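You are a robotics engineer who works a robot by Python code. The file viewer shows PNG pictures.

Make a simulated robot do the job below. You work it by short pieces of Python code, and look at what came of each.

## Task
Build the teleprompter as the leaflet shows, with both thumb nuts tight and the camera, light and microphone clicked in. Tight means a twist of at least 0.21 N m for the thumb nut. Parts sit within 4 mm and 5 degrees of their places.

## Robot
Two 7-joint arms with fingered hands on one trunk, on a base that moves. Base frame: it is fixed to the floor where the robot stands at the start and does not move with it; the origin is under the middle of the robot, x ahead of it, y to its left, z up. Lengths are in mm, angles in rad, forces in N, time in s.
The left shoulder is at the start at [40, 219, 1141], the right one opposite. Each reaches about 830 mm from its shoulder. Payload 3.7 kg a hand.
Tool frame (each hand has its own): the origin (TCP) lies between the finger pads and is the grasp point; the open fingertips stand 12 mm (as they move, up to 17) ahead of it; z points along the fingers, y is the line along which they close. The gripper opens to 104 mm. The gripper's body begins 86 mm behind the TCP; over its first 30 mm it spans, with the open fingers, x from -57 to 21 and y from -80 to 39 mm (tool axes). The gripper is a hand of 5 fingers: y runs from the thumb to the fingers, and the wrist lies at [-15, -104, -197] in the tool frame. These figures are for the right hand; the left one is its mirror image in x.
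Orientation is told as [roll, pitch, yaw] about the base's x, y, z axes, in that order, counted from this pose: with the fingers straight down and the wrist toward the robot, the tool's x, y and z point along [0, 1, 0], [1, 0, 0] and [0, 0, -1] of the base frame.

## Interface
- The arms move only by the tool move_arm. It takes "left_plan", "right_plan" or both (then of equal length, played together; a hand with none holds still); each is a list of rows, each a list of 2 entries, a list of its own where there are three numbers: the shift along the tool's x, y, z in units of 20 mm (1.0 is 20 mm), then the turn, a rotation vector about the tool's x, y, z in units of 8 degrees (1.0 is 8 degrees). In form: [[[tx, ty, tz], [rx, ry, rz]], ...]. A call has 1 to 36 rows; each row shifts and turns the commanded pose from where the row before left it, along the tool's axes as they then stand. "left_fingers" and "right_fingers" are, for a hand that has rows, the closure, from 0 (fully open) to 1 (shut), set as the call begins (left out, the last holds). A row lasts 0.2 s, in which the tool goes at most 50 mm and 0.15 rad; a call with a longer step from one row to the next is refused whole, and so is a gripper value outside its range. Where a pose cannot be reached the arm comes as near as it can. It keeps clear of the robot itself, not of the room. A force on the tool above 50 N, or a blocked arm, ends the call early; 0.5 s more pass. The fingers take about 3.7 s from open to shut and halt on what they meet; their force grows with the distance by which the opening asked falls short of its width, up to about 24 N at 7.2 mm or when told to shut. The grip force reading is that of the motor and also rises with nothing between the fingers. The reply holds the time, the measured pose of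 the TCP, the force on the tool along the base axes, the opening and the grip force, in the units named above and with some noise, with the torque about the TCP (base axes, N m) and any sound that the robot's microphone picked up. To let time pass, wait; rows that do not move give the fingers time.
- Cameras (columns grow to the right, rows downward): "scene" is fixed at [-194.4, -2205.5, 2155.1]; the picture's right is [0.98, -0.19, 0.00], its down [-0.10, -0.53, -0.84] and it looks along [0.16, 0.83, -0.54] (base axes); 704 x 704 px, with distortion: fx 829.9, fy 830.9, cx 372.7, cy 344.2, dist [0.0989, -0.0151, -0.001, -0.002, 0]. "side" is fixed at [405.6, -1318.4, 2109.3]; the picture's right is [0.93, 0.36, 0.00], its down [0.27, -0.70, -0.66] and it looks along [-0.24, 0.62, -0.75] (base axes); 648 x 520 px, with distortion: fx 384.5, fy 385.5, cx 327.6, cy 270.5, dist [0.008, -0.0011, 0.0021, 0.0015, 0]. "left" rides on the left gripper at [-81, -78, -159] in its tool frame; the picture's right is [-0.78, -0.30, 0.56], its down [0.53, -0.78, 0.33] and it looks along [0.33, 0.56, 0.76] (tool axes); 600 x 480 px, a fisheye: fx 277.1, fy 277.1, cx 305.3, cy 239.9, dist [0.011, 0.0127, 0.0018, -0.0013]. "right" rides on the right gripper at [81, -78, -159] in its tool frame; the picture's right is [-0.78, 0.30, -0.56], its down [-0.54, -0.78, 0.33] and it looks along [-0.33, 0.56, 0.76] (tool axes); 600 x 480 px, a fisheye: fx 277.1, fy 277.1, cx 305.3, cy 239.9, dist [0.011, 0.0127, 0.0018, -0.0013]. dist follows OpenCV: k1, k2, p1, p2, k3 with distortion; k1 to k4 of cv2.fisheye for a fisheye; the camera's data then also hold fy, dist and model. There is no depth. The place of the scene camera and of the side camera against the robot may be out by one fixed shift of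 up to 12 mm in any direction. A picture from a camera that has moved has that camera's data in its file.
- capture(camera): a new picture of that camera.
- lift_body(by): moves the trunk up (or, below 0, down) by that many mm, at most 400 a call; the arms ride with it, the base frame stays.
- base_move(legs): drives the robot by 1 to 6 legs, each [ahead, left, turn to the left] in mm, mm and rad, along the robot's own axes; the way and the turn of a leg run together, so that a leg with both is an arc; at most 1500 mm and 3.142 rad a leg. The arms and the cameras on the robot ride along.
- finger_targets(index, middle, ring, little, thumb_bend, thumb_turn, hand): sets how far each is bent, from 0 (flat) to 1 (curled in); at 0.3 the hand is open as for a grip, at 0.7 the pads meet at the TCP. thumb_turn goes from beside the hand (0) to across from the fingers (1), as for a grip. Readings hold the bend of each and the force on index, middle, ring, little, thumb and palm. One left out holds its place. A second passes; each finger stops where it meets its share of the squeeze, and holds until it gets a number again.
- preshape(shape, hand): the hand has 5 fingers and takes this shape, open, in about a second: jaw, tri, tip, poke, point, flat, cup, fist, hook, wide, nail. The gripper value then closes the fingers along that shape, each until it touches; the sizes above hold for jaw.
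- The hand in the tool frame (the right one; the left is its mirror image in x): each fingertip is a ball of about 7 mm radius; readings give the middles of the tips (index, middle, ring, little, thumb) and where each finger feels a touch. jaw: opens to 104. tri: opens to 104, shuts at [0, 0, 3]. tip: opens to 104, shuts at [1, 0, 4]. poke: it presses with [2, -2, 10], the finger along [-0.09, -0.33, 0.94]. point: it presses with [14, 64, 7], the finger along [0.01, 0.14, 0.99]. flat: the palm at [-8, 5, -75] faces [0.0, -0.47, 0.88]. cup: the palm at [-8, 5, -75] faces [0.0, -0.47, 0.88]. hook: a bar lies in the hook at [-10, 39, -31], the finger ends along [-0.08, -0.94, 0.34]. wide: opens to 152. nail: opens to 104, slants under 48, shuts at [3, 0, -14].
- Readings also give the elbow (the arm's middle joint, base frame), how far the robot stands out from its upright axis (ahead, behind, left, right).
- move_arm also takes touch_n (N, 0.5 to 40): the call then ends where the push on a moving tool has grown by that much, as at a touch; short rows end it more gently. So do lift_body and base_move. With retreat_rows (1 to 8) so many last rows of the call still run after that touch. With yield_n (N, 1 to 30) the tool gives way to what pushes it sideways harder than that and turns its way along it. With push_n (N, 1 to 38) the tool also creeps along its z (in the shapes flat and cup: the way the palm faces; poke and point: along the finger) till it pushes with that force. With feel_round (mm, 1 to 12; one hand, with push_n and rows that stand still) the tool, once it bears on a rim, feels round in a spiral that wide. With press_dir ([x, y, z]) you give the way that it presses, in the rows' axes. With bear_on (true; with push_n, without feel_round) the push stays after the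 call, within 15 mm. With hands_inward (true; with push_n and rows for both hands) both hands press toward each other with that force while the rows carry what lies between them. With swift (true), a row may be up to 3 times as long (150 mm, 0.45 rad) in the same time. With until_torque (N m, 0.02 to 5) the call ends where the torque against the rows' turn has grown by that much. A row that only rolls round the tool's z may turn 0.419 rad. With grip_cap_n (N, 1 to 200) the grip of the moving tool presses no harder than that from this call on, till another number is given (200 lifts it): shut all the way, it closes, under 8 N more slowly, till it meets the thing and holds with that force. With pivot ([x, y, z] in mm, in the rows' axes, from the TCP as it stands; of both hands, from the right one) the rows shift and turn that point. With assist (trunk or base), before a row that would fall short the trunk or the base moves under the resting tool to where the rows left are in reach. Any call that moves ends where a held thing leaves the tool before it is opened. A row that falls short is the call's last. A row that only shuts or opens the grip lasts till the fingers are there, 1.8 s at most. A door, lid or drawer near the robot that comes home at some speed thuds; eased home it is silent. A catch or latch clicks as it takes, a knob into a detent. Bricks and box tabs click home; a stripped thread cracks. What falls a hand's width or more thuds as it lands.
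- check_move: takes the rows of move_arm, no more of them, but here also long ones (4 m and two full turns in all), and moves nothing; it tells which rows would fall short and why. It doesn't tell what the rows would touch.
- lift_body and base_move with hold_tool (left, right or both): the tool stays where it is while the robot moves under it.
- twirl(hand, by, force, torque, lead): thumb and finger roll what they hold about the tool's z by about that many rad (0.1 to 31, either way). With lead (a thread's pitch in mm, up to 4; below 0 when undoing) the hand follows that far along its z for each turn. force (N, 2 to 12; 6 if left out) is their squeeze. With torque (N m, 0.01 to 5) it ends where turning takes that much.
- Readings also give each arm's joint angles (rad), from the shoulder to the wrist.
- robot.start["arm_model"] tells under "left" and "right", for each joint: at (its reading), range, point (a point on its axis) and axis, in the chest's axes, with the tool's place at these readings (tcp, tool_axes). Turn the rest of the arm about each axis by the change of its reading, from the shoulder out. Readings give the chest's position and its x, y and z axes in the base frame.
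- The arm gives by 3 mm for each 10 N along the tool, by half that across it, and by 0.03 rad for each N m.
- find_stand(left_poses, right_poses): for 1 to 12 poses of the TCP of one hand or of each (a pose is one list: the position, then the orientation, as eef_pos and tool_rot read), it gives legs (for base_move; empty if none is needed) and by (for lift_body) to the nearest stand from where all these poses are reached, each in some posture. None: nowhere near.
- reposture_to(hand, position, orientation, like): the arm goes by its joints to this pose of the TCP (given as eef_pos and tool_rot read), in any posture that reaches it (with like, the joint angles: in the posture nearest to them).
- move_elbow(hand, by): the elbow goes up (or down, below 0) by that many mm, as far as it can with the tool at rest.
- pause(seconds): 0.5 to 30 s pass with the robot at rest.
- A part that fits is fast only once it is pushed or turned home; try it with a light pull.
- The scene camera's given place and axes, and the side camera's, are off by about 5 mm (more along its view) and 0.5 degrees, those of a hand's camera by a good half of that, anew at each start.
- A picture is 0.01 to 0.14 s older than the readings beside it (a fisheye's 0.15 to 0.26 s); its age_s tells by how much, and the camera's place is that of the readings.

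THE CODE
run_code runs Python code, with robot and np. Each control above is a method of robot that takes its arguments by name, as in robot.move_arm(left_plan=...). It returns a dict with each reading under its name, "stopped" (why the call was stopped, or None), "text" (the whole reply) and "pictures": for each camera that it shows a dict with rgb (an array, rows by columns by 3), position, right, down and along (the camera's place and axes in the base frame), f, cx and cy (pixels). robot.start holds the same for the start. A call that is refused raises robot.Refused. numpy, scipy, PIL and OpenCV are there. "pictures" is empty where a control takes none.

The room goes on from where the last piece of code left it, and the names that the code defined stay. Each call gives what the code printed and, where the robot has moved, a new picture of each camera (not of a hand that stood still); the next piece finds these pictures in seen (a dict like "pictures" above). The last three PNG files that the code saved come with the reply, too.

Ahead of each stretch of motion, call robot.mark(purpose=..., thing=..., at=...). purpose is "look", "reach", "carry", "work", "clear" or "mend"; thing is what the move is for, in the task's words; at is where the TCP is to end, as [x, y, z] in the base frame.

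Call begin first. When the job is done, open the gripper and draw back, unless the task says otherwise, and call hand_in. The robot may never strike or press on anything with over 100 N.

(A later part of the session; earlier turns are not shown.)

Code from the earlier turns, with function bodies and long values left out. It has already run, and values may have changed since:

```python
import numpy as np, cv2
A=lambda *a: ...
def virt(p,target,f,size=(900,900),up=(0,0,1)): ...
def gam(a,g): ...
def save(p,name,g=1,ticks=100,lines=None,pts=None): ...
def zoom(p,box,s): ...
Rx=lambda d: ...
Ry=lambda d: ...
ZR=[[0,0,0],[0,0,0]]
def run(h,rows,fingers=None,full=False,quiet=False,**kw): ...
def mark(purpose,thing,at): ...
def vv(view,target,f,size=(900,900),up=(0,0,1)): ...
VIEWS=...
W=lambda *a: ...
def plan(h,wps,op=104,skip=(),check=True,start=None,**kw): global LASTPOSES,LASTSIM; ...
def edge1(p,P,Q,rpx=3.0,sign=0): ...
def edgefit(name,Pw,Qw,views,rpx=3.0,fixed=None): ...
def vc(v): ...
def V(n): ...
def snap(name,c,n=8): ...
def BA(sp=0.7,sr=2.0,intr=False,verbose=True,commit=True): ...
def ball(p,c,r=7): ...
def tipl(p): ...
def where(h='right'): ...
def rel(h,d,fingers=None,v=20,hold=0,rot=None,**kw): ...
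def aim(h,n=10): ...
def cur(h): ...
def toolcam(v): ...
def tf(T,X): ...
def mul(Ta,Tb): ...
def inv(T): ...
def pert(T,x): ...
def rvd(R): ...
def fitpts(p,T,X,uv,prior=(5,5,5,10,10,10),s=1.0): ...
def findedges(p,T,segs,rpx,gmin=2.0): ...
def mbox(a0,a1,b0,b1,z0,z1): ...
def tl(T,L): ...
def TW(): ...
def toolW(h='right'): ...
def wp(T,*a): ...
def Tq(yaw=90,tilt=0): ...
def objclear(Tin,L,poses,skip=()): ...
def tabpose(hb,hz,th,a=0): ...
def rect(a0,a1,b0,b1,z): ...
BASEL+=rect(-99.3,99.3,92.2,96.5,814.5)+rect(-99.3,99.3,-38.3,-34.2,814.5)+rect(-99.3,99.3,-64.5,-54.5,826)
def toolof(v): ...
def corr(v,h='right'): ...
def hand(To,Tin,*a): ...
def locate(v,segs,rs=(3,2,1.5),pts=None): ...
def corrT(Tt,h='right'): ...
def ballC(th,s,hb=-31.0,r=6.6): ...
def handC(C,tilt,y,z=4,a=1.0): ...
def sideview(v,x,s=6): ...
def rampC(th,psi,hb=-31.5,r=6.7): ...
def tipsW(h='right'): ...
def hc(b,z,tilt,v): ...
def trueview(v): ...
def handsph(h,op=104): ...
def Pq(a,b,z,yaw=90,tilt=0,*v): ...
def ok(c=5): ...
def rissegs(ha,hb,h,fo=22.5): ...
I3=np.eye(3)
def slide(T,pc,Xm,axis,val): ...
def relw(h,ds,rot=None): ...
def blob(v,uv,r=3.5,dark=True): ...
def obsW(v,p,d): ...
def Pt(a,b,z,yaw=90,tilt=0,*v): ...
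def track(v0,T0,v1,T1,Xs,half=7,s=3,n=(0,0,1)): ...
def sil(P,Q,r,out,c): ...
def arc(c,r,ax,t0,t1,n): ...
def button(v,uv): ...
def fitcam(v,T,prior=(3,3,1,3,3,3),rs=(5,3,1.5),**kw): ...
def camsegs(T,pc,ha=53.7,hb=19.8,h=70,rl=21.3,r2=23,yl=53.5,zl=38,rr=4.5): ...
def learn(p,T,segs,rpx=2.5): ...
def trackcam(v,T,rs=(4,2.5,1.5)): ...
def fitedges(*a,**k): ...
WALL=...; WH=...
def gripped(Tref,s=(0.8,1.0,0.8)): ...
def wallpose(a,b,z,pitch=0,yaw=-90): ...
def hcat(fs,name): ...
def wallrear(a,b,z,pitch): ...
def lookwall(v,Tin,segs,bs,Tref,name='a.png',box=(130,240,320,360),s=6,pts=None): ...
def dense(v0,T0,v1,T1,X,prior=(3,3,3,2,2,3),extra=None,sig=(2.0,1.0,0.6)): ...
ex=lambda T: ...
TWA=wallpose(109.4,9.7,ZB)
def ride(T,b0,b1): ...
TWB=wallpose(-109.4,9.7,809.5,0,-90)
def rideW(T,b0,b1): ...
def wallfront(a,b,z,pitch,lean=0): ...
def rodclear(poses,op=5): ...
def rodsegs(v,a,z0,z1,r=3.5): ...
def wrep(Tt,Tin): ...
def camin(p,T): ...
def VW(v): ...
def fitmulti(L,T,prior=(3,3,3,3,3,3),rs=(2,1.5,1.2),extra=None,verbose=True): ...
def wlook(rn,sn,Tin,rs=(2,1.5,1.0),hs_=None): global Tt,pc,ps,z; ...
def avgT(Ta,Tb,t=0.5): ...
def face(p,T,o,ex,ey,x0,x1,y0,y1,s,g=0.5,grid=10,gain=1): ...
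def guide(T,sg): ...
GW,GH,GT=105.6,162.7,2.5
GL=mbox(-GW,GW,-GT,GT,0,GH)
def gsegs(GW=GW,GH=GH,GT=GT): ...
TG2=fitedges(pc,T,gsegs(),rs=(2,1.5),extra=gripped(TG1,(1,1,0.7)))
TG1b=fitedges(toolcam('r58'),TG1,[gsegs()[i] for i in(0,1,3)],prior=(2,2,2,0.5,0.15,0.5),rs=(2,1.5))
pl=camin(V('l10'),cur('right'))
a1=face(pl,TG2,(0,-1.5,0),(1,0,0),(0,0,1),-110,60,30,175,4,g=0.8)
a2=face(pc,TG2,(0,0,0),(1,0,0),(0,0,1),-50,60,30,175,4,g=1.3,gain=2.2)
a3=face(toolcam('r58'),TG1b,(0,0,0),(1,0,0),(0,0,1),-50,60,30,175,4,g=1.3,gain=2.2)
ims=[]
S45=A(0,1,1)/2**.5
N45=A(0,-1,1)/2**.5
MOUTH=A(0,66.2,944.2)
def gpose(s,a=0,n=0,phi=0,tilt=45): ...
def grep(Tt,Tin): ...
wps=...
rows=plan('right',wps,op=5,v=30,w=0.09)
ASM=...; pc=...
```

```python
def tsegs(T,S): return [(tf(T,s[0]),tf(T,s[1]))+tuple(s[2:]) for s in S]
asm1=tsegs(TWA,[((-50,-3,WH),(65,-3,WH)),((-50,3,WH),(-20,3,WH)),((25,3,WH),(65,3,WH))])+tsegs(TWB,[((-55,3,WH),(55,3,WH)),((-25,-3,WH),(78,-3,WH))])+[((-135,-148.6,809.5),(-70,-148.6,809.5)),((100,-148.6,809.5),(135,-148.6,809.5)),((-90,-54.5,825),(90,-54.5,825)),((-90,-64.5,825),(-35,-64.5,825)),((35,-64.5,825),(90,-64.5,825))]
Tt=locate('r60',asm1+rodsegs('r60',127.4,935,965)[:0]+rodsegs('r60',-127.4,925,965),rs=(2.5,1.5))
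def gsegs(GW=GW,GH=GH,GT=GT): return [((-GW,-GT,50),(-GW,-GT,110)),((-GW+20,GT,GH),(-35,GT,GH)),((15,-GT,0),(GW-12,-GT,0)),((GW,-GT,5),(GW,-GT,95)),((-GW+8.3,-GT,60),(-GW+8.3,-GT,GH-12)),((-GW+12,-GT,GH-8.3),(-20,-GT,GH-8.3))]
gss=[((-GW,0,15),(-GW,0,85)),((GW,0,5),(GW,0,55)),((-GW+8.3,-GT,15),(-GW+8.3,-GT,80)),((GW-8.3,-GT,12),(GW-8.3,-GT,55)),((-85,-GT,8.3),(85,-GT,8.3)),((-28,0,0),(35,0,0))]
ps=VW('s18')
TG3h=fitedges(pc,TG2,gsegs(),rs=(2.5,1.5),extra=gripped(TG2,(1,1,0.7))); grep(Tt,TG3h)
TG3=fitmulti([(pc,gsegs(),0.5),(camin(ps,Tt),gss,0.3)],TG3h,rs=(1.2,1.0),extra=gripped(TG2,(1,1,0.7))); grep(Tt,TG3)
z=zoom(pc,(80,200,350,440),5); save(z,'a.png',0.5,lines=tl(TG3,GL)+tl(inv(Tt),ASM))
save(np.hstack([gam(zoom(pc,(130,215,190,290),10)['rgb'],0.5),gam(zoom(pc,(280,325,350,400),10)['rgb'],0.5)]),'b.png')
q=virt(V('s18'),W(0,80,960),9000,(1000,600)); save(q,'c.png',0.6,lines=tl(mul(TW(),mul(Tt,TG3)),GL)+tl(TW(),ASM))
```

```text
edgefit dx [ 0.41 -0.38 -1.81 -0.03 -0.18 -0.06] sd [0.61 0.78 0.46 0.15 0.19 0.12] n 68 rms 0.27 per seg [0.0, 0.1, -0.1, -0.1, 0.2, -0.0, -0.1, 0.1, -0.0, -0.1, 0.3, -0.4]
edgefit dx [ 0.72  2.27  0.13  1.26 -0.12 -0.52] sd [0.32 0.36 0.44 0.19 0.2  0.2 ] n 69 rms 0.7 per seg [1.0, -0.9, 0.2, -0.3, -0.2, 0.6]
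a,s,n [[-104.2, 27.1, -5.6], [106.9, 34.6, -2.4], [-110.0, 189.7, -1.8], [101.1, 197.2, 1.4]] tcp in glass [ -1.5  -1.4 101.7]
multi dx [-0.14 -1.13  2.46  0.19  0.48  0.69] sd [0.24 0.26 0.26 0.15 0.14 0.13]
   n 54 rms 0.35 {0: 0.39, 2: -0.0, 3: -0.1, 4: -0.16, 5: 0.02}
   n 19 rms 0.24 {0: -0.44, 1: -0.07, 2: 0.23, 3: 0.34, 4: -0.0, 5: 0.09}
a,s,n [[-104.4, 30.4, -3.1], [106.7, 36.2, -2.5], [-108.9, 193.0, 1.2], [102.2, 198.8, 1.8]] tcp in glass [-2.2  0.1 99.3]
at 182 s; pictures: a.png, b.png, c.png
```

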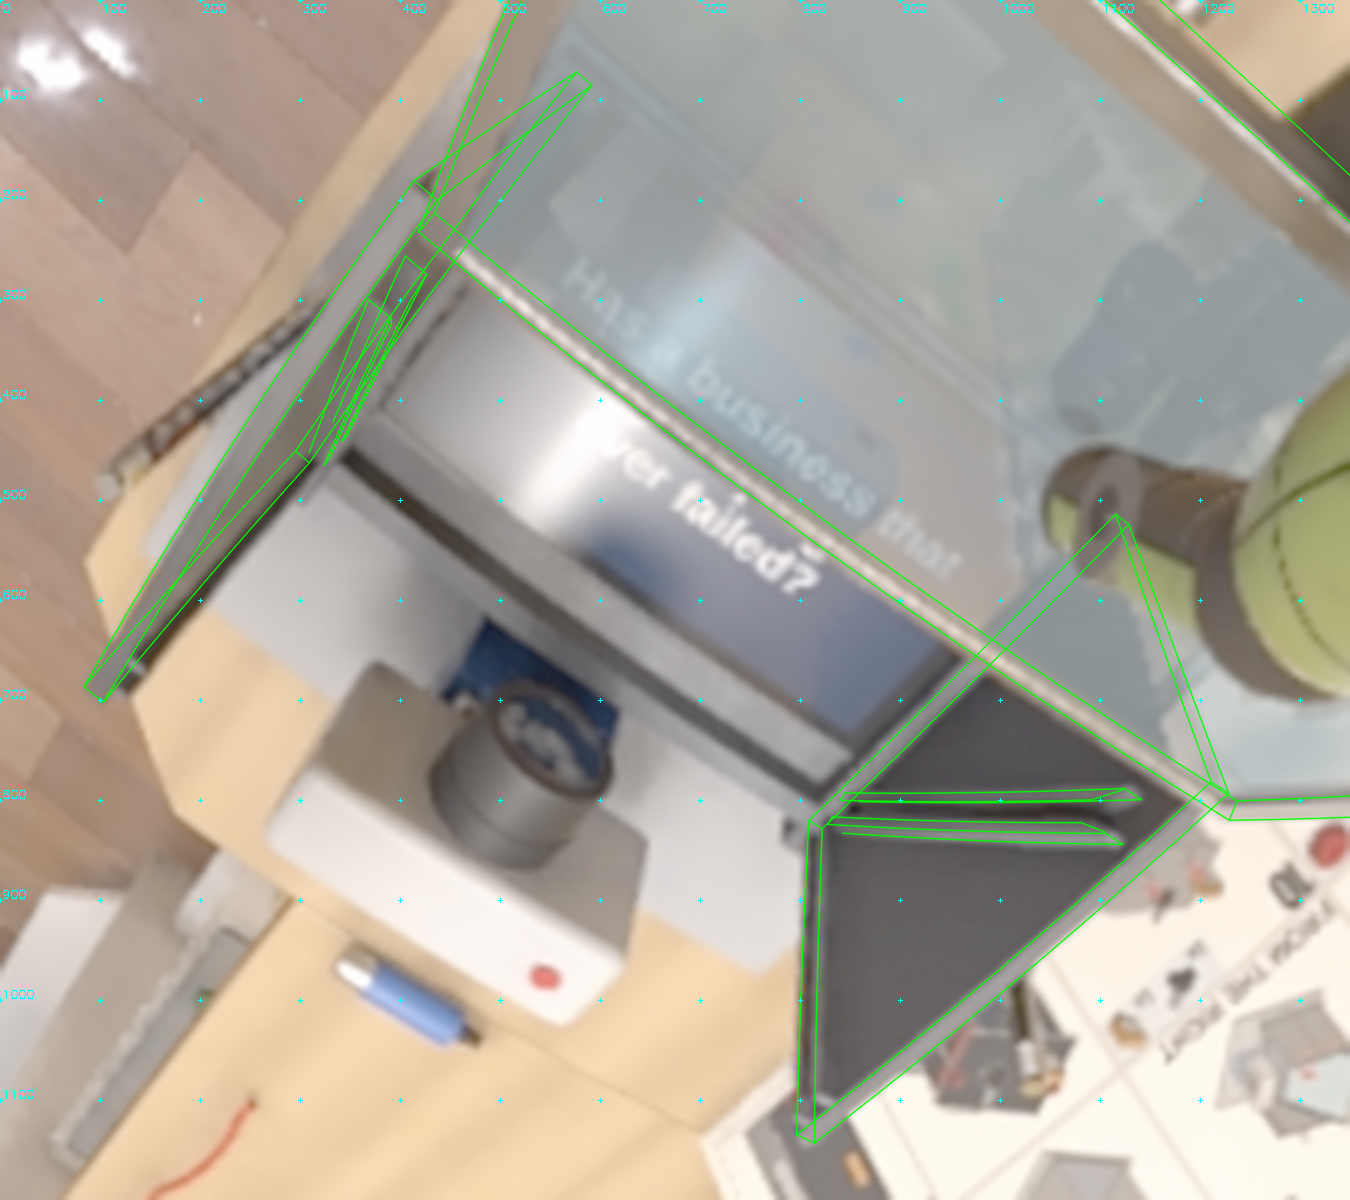

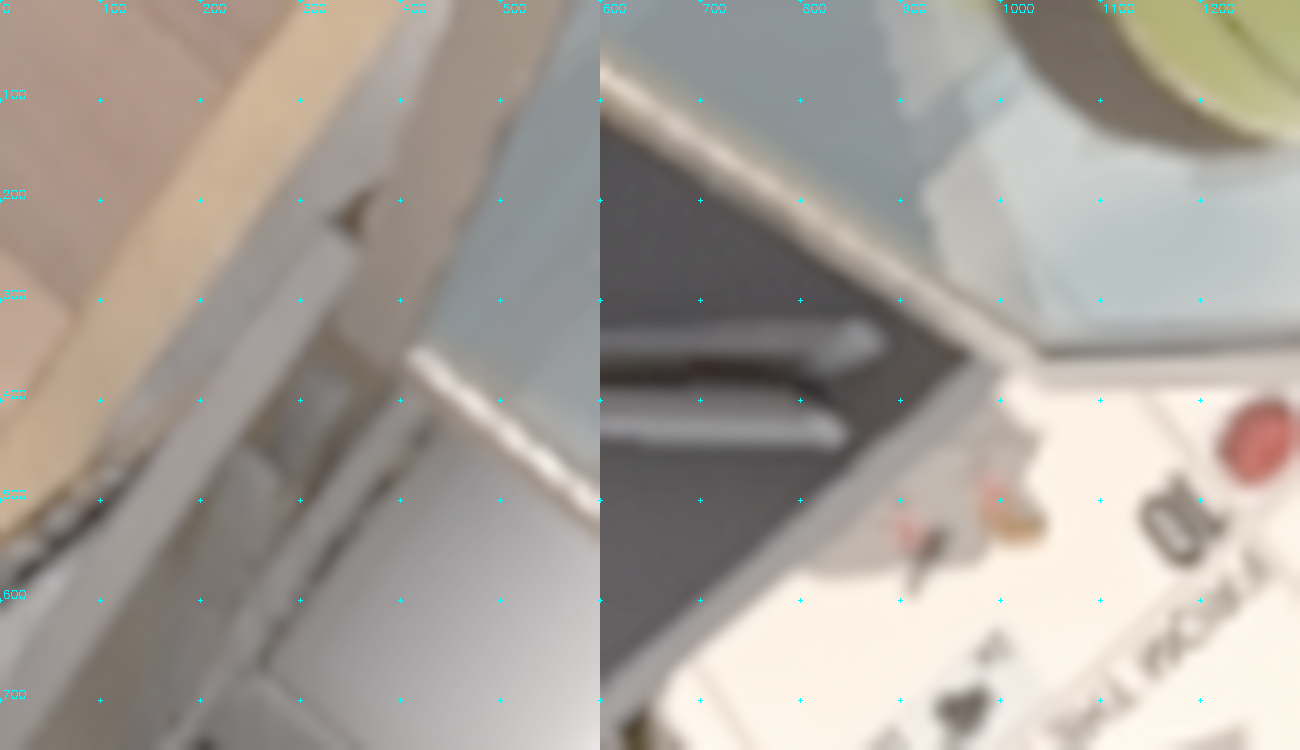

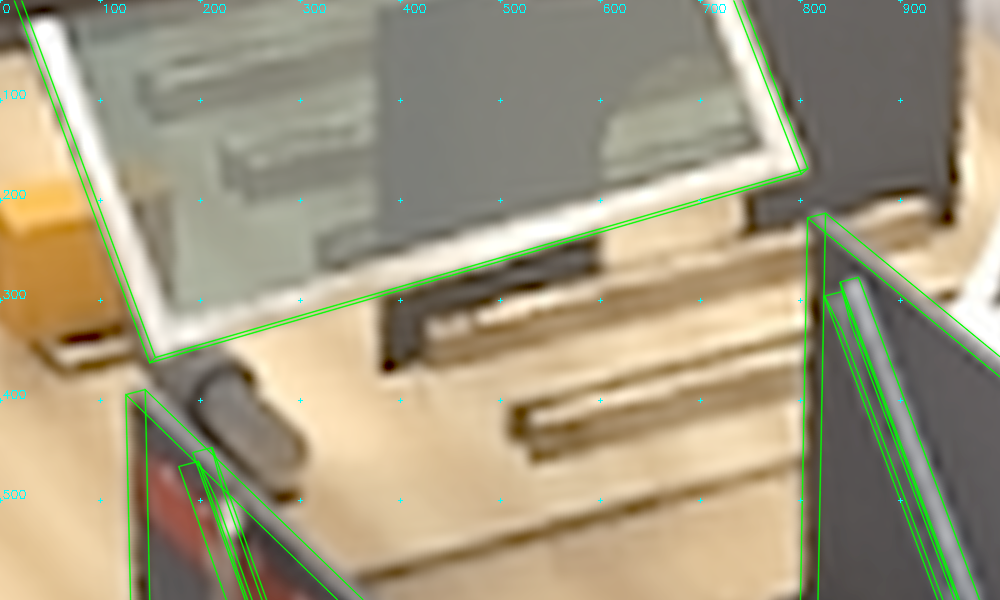

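```python
TGa=avgT(TG3h,TG3,0.7); CO=corrT(Tt); print(CO[0])
wps=[hand(gpose(24,1.0,0,-2),TGa,5),hand(gpose(16.5,1.0,0,-2),TGa,4),hand(gpose(15,-1.5,0,-2),TGa,1.6),hand(gpose(8,-1.3,0,-1.5),TGa,4),hand(gpose(-3,0,0,0),TGa,4)]
rows=plan('right',wps,op=5,w=0.03)
r=run('right',rows+[ZR],touch_n=2.5,full=True)
def glook(rn,sn,Tin,hsg,ssg,asg=None,rs=(2,1.2,1.0)):
    global pc,ps,Tt,z
    snap(rn,'right'); snap(sn,'scene'); pc=toolcam(rn); ps=VW(sn)
    Tt=locate(rn,(asg or asm1),rs=(2.5,1.5))
    T=fitmulti([(pc,hsg,0.5)]+([(camin(ps,Tt),ssg,0.3)] if ssg else []),Tin,rs=rs,extra=gripped(Tin,(0.7,0.7,0.5))); grep(Tt,T)
    z=zoom(pc,(50,190,380,480),4); save(z,'a.png',0.5,lines=tl(T,GL)+tl(inv(Tt),ASM))
    save(np.hstack([gam(zoom(pc,(130,200,200,290),8)['rgb'],0.5),gam(zoom(pc,(280,320,380,410),8)['rgb'],0.5)]),'b.png')
    q=virt(V(sn),W(0,30,920),8000,(1000,700)); save(q,'c.png',0.6,lines=tl(mul(TW(),mul(Tt,T)),GL)); return T
TG4=glook('r61','s19',TGa,gsegs(),gss[:5])
```

```text
[-0.4    0.883  1.63 ]
right rows 13 clear (98.2, 'wallF', 30, 12) ikerr 0.0 margin 0.16 q [ 1.99  1.07 -1.79  1.94  1.86 -1.78 -0.39]
check: every row is in reach
t 184.8 stopped: None
  right pos [ 729.3 -139.9 1013.6] rot [0.132 0.749 1.828] F [ 0.2  0.7 -1.2] T [-0.04  0.05  0.  ] open 0.5 grip 12.6 ff [7.4 1.7 1.  0.2 9.8 0. ]
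     q [ 1.85   1.089 -1.606  1.962  1.824 -1.852 -0.363] margin 0.16 chest [ 273.6  -12.  1136.5]
     tips [[5.8, 7.0, 4.3], [-10.9, 7.2, 2.7], [-27.9, 4.8, 0.5], [-42.0, 2.5, -11.8], [0.4, -8.4, 3.0]] bend [0.7  0.7  0.71 0.72 0.69 1.  ]
  > right_touch: [[6.0, 2.2, 3.8], [-9.7, 1.2, 3.9], [-27.6, 0.8, -0.3], -, [0.1, -3.3, 3.1]]
  > right joints allow a turn about the tool's z of: [2.618, -1.571]
edgefit dx [ 0.13 -1.38 -1.7   0.05 -0.21 -0.11] sd [0.51 0.74 0.45 0.16 0.19 0.12] n 69 rms 0.23 per seg [-0.0, 0.1, 0.0, -0.3, 0.3, -0.0, -0.1, 0.1, -0.2, -0.1]
multi dx [-2.65  0.63 -0.01  0.34  1.22  0.3 ] sd [0.3  0.43 0.27 0.23 0.24 0.22]
   n 31 rms 0.47 {0: 0.03, 1: 0.28, 2: 0.07, 3: -0.13, 4: 0.07, 5: -0.2}
   n 13 rms 0.53 {0: 0.69, 1: 0.79, 2: -0.73, 4: -0.08}
a,s,n [[-108.5, -1.5, -0.4], [102.7, -4.9, -2.3], [-105.9, 161.2, 0.6], [105.3, 157.8, -1.3]] tcp in glass [ -1.4  -0.4 100. ]
at 185 s; pictures: scene, right, side, a.png, b.png, c.png
```

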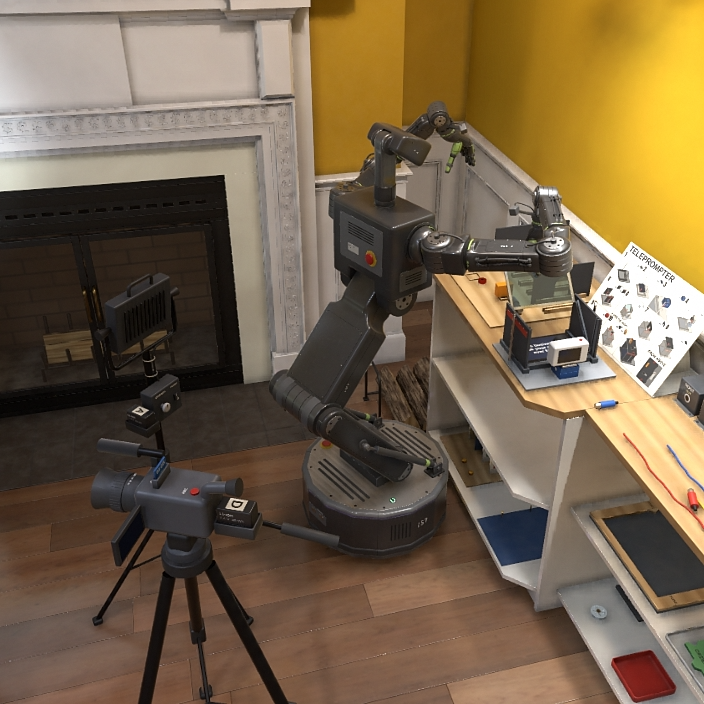

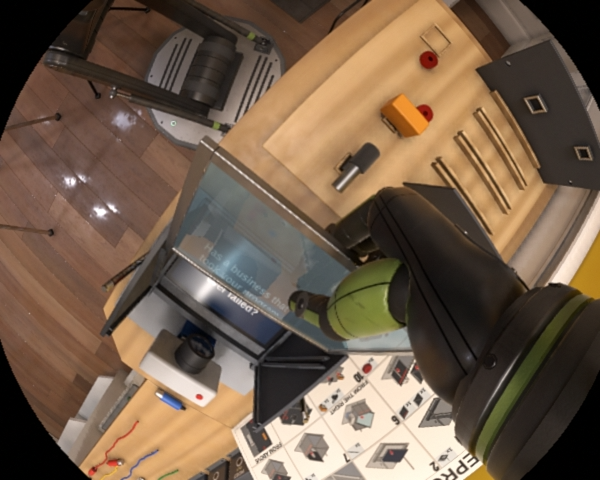

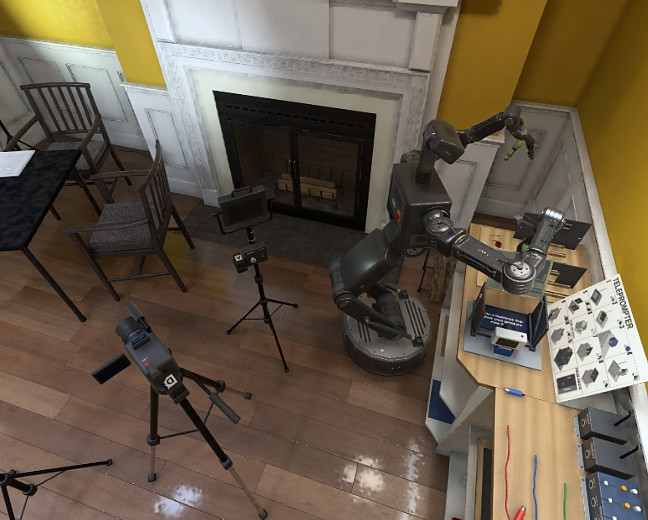

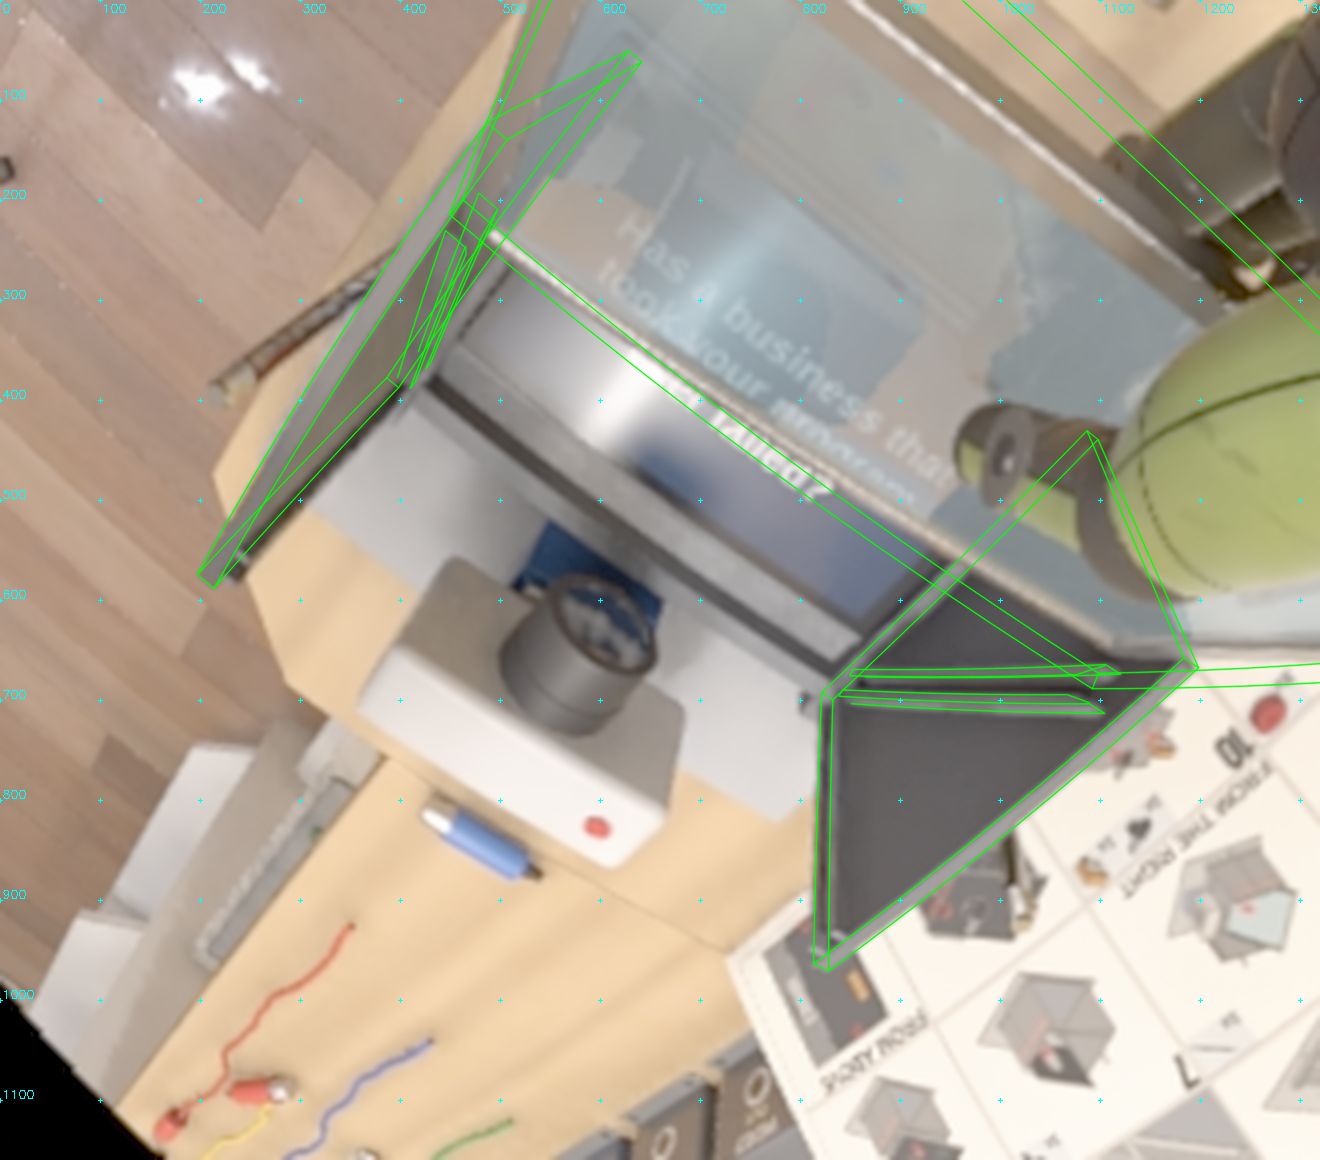

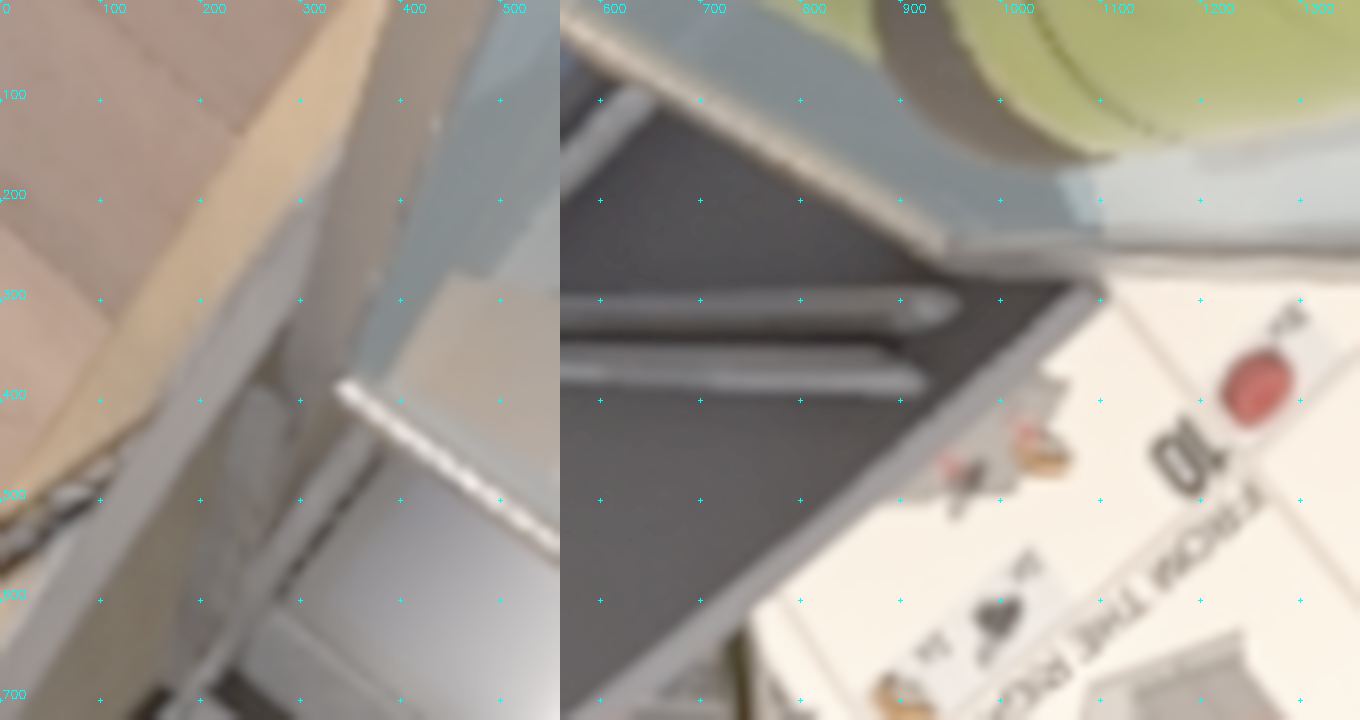

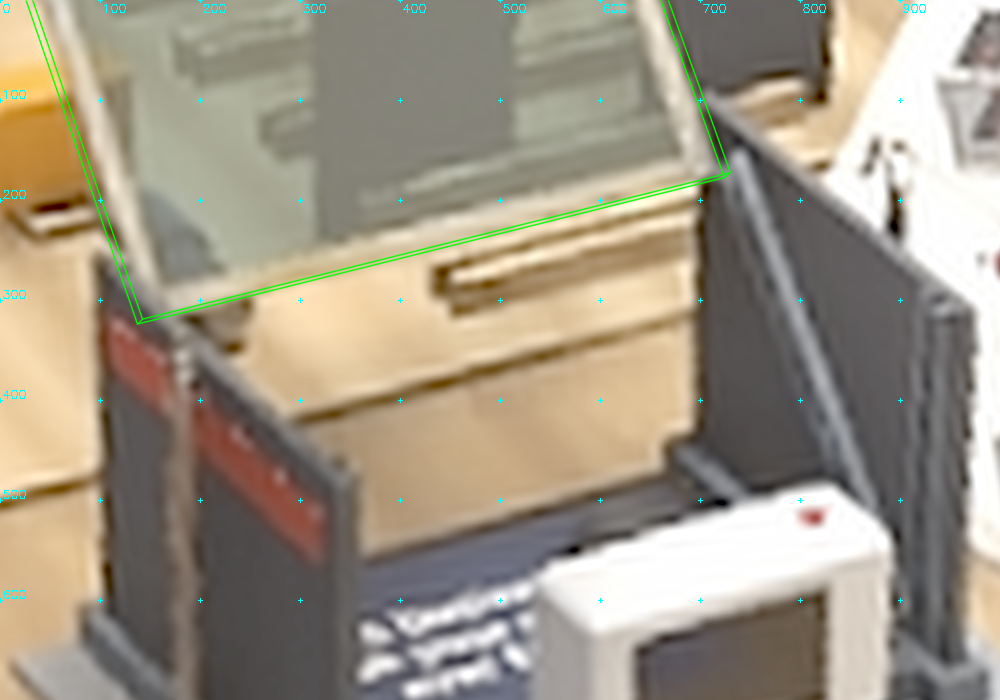

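```python
T=fitpts(pc,TGa,[(-GW,-GT,GH),(-GW,GT,GH),(-GW,-GT,0),(GW,-GT,0)],[(201,141),(206.5,135.5),(164.5,245),(327,353.7)],s=1,prior=(5,10,1,10,5,15))
gs_h=[((-GW,-GT,40),(-GW,-GT,110)),((-GW+20,GT,GH),(-35,GT,GH)),((15,-GT,0),(GW-12,-GT,0)),((GW,-GT,4),(GW,-GT,85)),((-GW+8.3,-GT,30),(-GW+8.3,-GT,GH-12)),((-GW+12,-GT,GH-8.3),(-20,-GT,GH-8.3))]
TG4h=fitedges(pc,T,gs_h,rs=(2,1.5),extra=gripped(TGa,(0.7,0.7,0.5))); grep(Tt,TG4h)
gss=[((-GW+8.3,-GT,15),(-GW+8.3,-GT,80)),((GW-8.3,-GT,12),(GW-8.3,-GT,70)),((-85,-GT,8.3),(85,-GT,8.3)),((GW,0,35),(GW,0,70))]
TG4=fitmulti([(pc,gs_h,0.5),(camin(ps,Tt),gss,0.3)],TG4h,rs=(1.2,1.0),extra=gripped(TGa,(0.7,0.7,0.5))); grep(Tt,TG4); print(rvd(TGa[1].T@TG4[1]))
z=zoom(pc,(130,110,430,380),4); save(z,'a.png',0.5,lines=tl(TG4,GL)+tl(inv(Tt),ASM))
q=virt(V('s19'),W(0,30,920),8000,(1000,700)); save(q,'c.png',0.6,lines=tl(mul(TW(),mul(Tt,TG4)),GL))
```

```text
dx [-0.68  6.63 -0.46  4.84  0.55  3.03] res [-0.6  0.4  0.7 -0.3 -0.5 -0.3  0.7  0.3]
edgefit dx [-0.16  1.78  0.19  0.58 -0.04 -0.15] sd [0.31 0.32 0.52 0.17 0.21 0.18] n 56 rms 0.64 per seg [0.3, -0.2, 0.1, -0.2, -0.1, 0.4]
a,s,n [[-106.7, -3.1, -3.4], [104.2, -3.5, -14.8], [-105.6, 158.9, 12.0], [105.3, 158.5, 0.6]] tcp in glass [ -2.2   0.9 100.5]
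multi dx [ 0.14 -0.38  0.94  0.05  0.12  0.3 ] sd [0.27 0.26 0.29 0.15 0.17 0.14]
   n 49 rms 0.52 {0: 0.21, 1: -0.23, 2: 0.01, 3: -0.11, 4: -0.12, 5: 1.33}
   n 13 rms 0.25 {0: 0.12, 1: 0.31, 2: 0.23, 3: -0.19}
a,s,n [[-106.5, -2.0, -2.4], [104.3, -2.7, -14.9], [-105.0, 159.9, 13.1], [105.8, 159.2, 0.6]] tcp in glass [-2.5  1.3 99.5]
[5.474 0.644 3.185]
at 185 s; pictures: a.png, c.png
```

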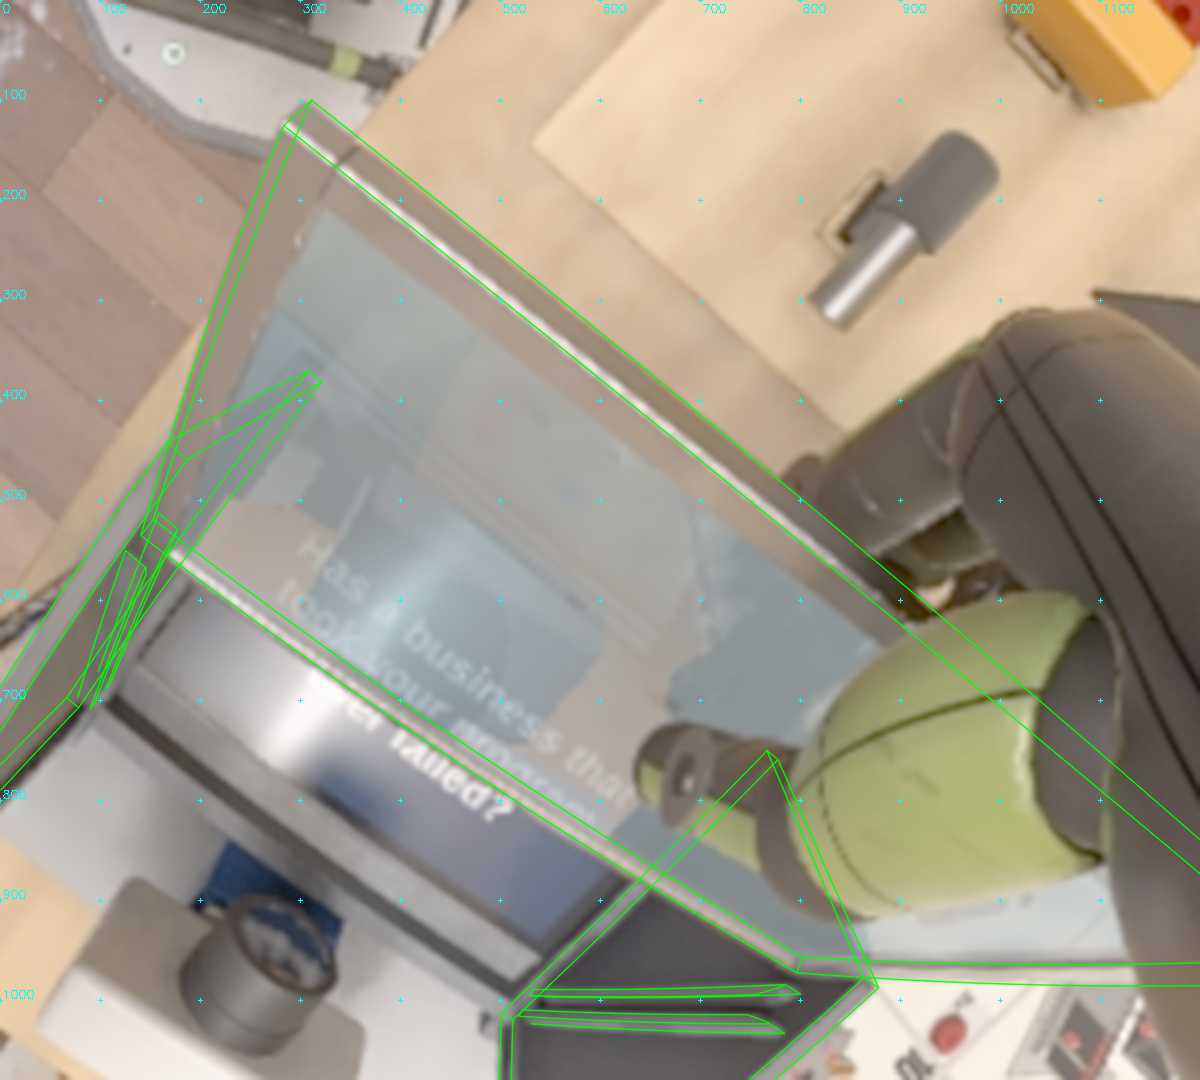

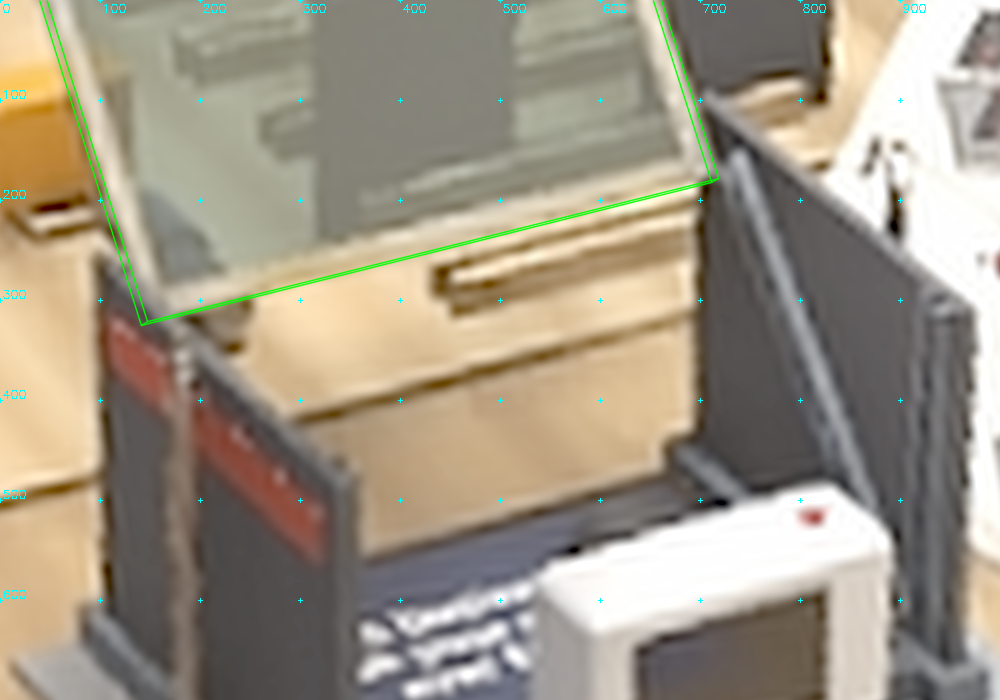

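```python
CO=corrT(Tt); Tn=mul(Tt,TG4)
piv=(A(-GW,0,0),I3); T1=mul(mul(Tn,piv),mul((np.zeros(3),Ry(-2.1)),inv(piv))); T1=(T1[0]+A(0.6,0,0),T1[1])
mark('mend','glass',hand(gpose(1,0,0.5,-2.1),TG4)[0])
rows=plan('right',[hand(T1,TG4,4),hand(gpose(1,0,0.5,-2.1),TG4,4)],op=5,w=0.025)
r=run('right',rows+[ZR],full=True)
TG5=glook('r62','s20',TG4,gs_h,gss,rs=(3,2,1.2))
```

```text
right rows 8 clear (99.5, 'wallF', 30, 0) ikerr 0.0 margin 0.17 q [ 2.    1.02 -1.8   1.99  1.8  -1.82 -0.29]
check: every row is in reach
t 186.7 stopped: None
  right pos [ 728.  -137.5 1016.5] rot [0.052 0.853 1.755] F [ 0.6 -0.7 -2. ] T [-0.01  0.04  0.02] open 0.4 grip 11.7 ff [7.3 1.8 1.  0.3 9.7 0. ]
     q [ 1.862  1.037 -1.625  2.004  1.765 -1.895 -0.269] margin 0.11 chest [ 273.6  -11.9 1136.5]
     tips [[5.8, 7.0, 4.3], [-10.9, 7.5, 3.0], [-27.9, 4.8, 0.5], [-42.0, 2.5, -11.8], [0.2, -7.7, 2.7]] bend [0.7  0.7  0.7  0.72 0.7  1.  ]
  > right_touch: [[5.5, 1.9, 3.3], [-10.7, 1.0, 4.2], [-27.2, -0.2, 0.6], [-42.7, -1.4, -11.8], [0.3, -2.6, 3.6]]
  > right joints allow a turn about the tool's z of: [2.443, -1.571]
edgefit dx [ 0.17 -1.1   0.04  0.05 -0.15 -0.07] sd [0.48 0.73 0.5  0.15 0.18 0.12] n 69 rms 0.25 per seg [0.1, 0.0, -0.2, -0.1, 0.2, -0.0, -0.1, 0.1, -0.1, -0.2]
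multi dx [-0.17  0.67 -1.1  -0.15 -0.12  0.15] sd [0.25 0.24 0.29 0.14 0.16 0.14]
   n 65 rms 0.63 {0: 0.42, 1: -0.99, 2: 0.13, 3: -0.33, 4: -0.11, 5: 0.52}
   n 13 rms 0.14 {0: -0.05, 1: 0.23, 2: -0.02, 3: -0.28}
a,s,n [[-105.4, -2.3, 0.7], [105.7, 5.6, -0.2], [-111.4, 160.3, 0.6], [99.6, 168.2, -0.4]] tcp in glass [ -2.1   0.4 100.6]
at 187 s; pictures: scene, right, side, a.png, b.png, c.png
```

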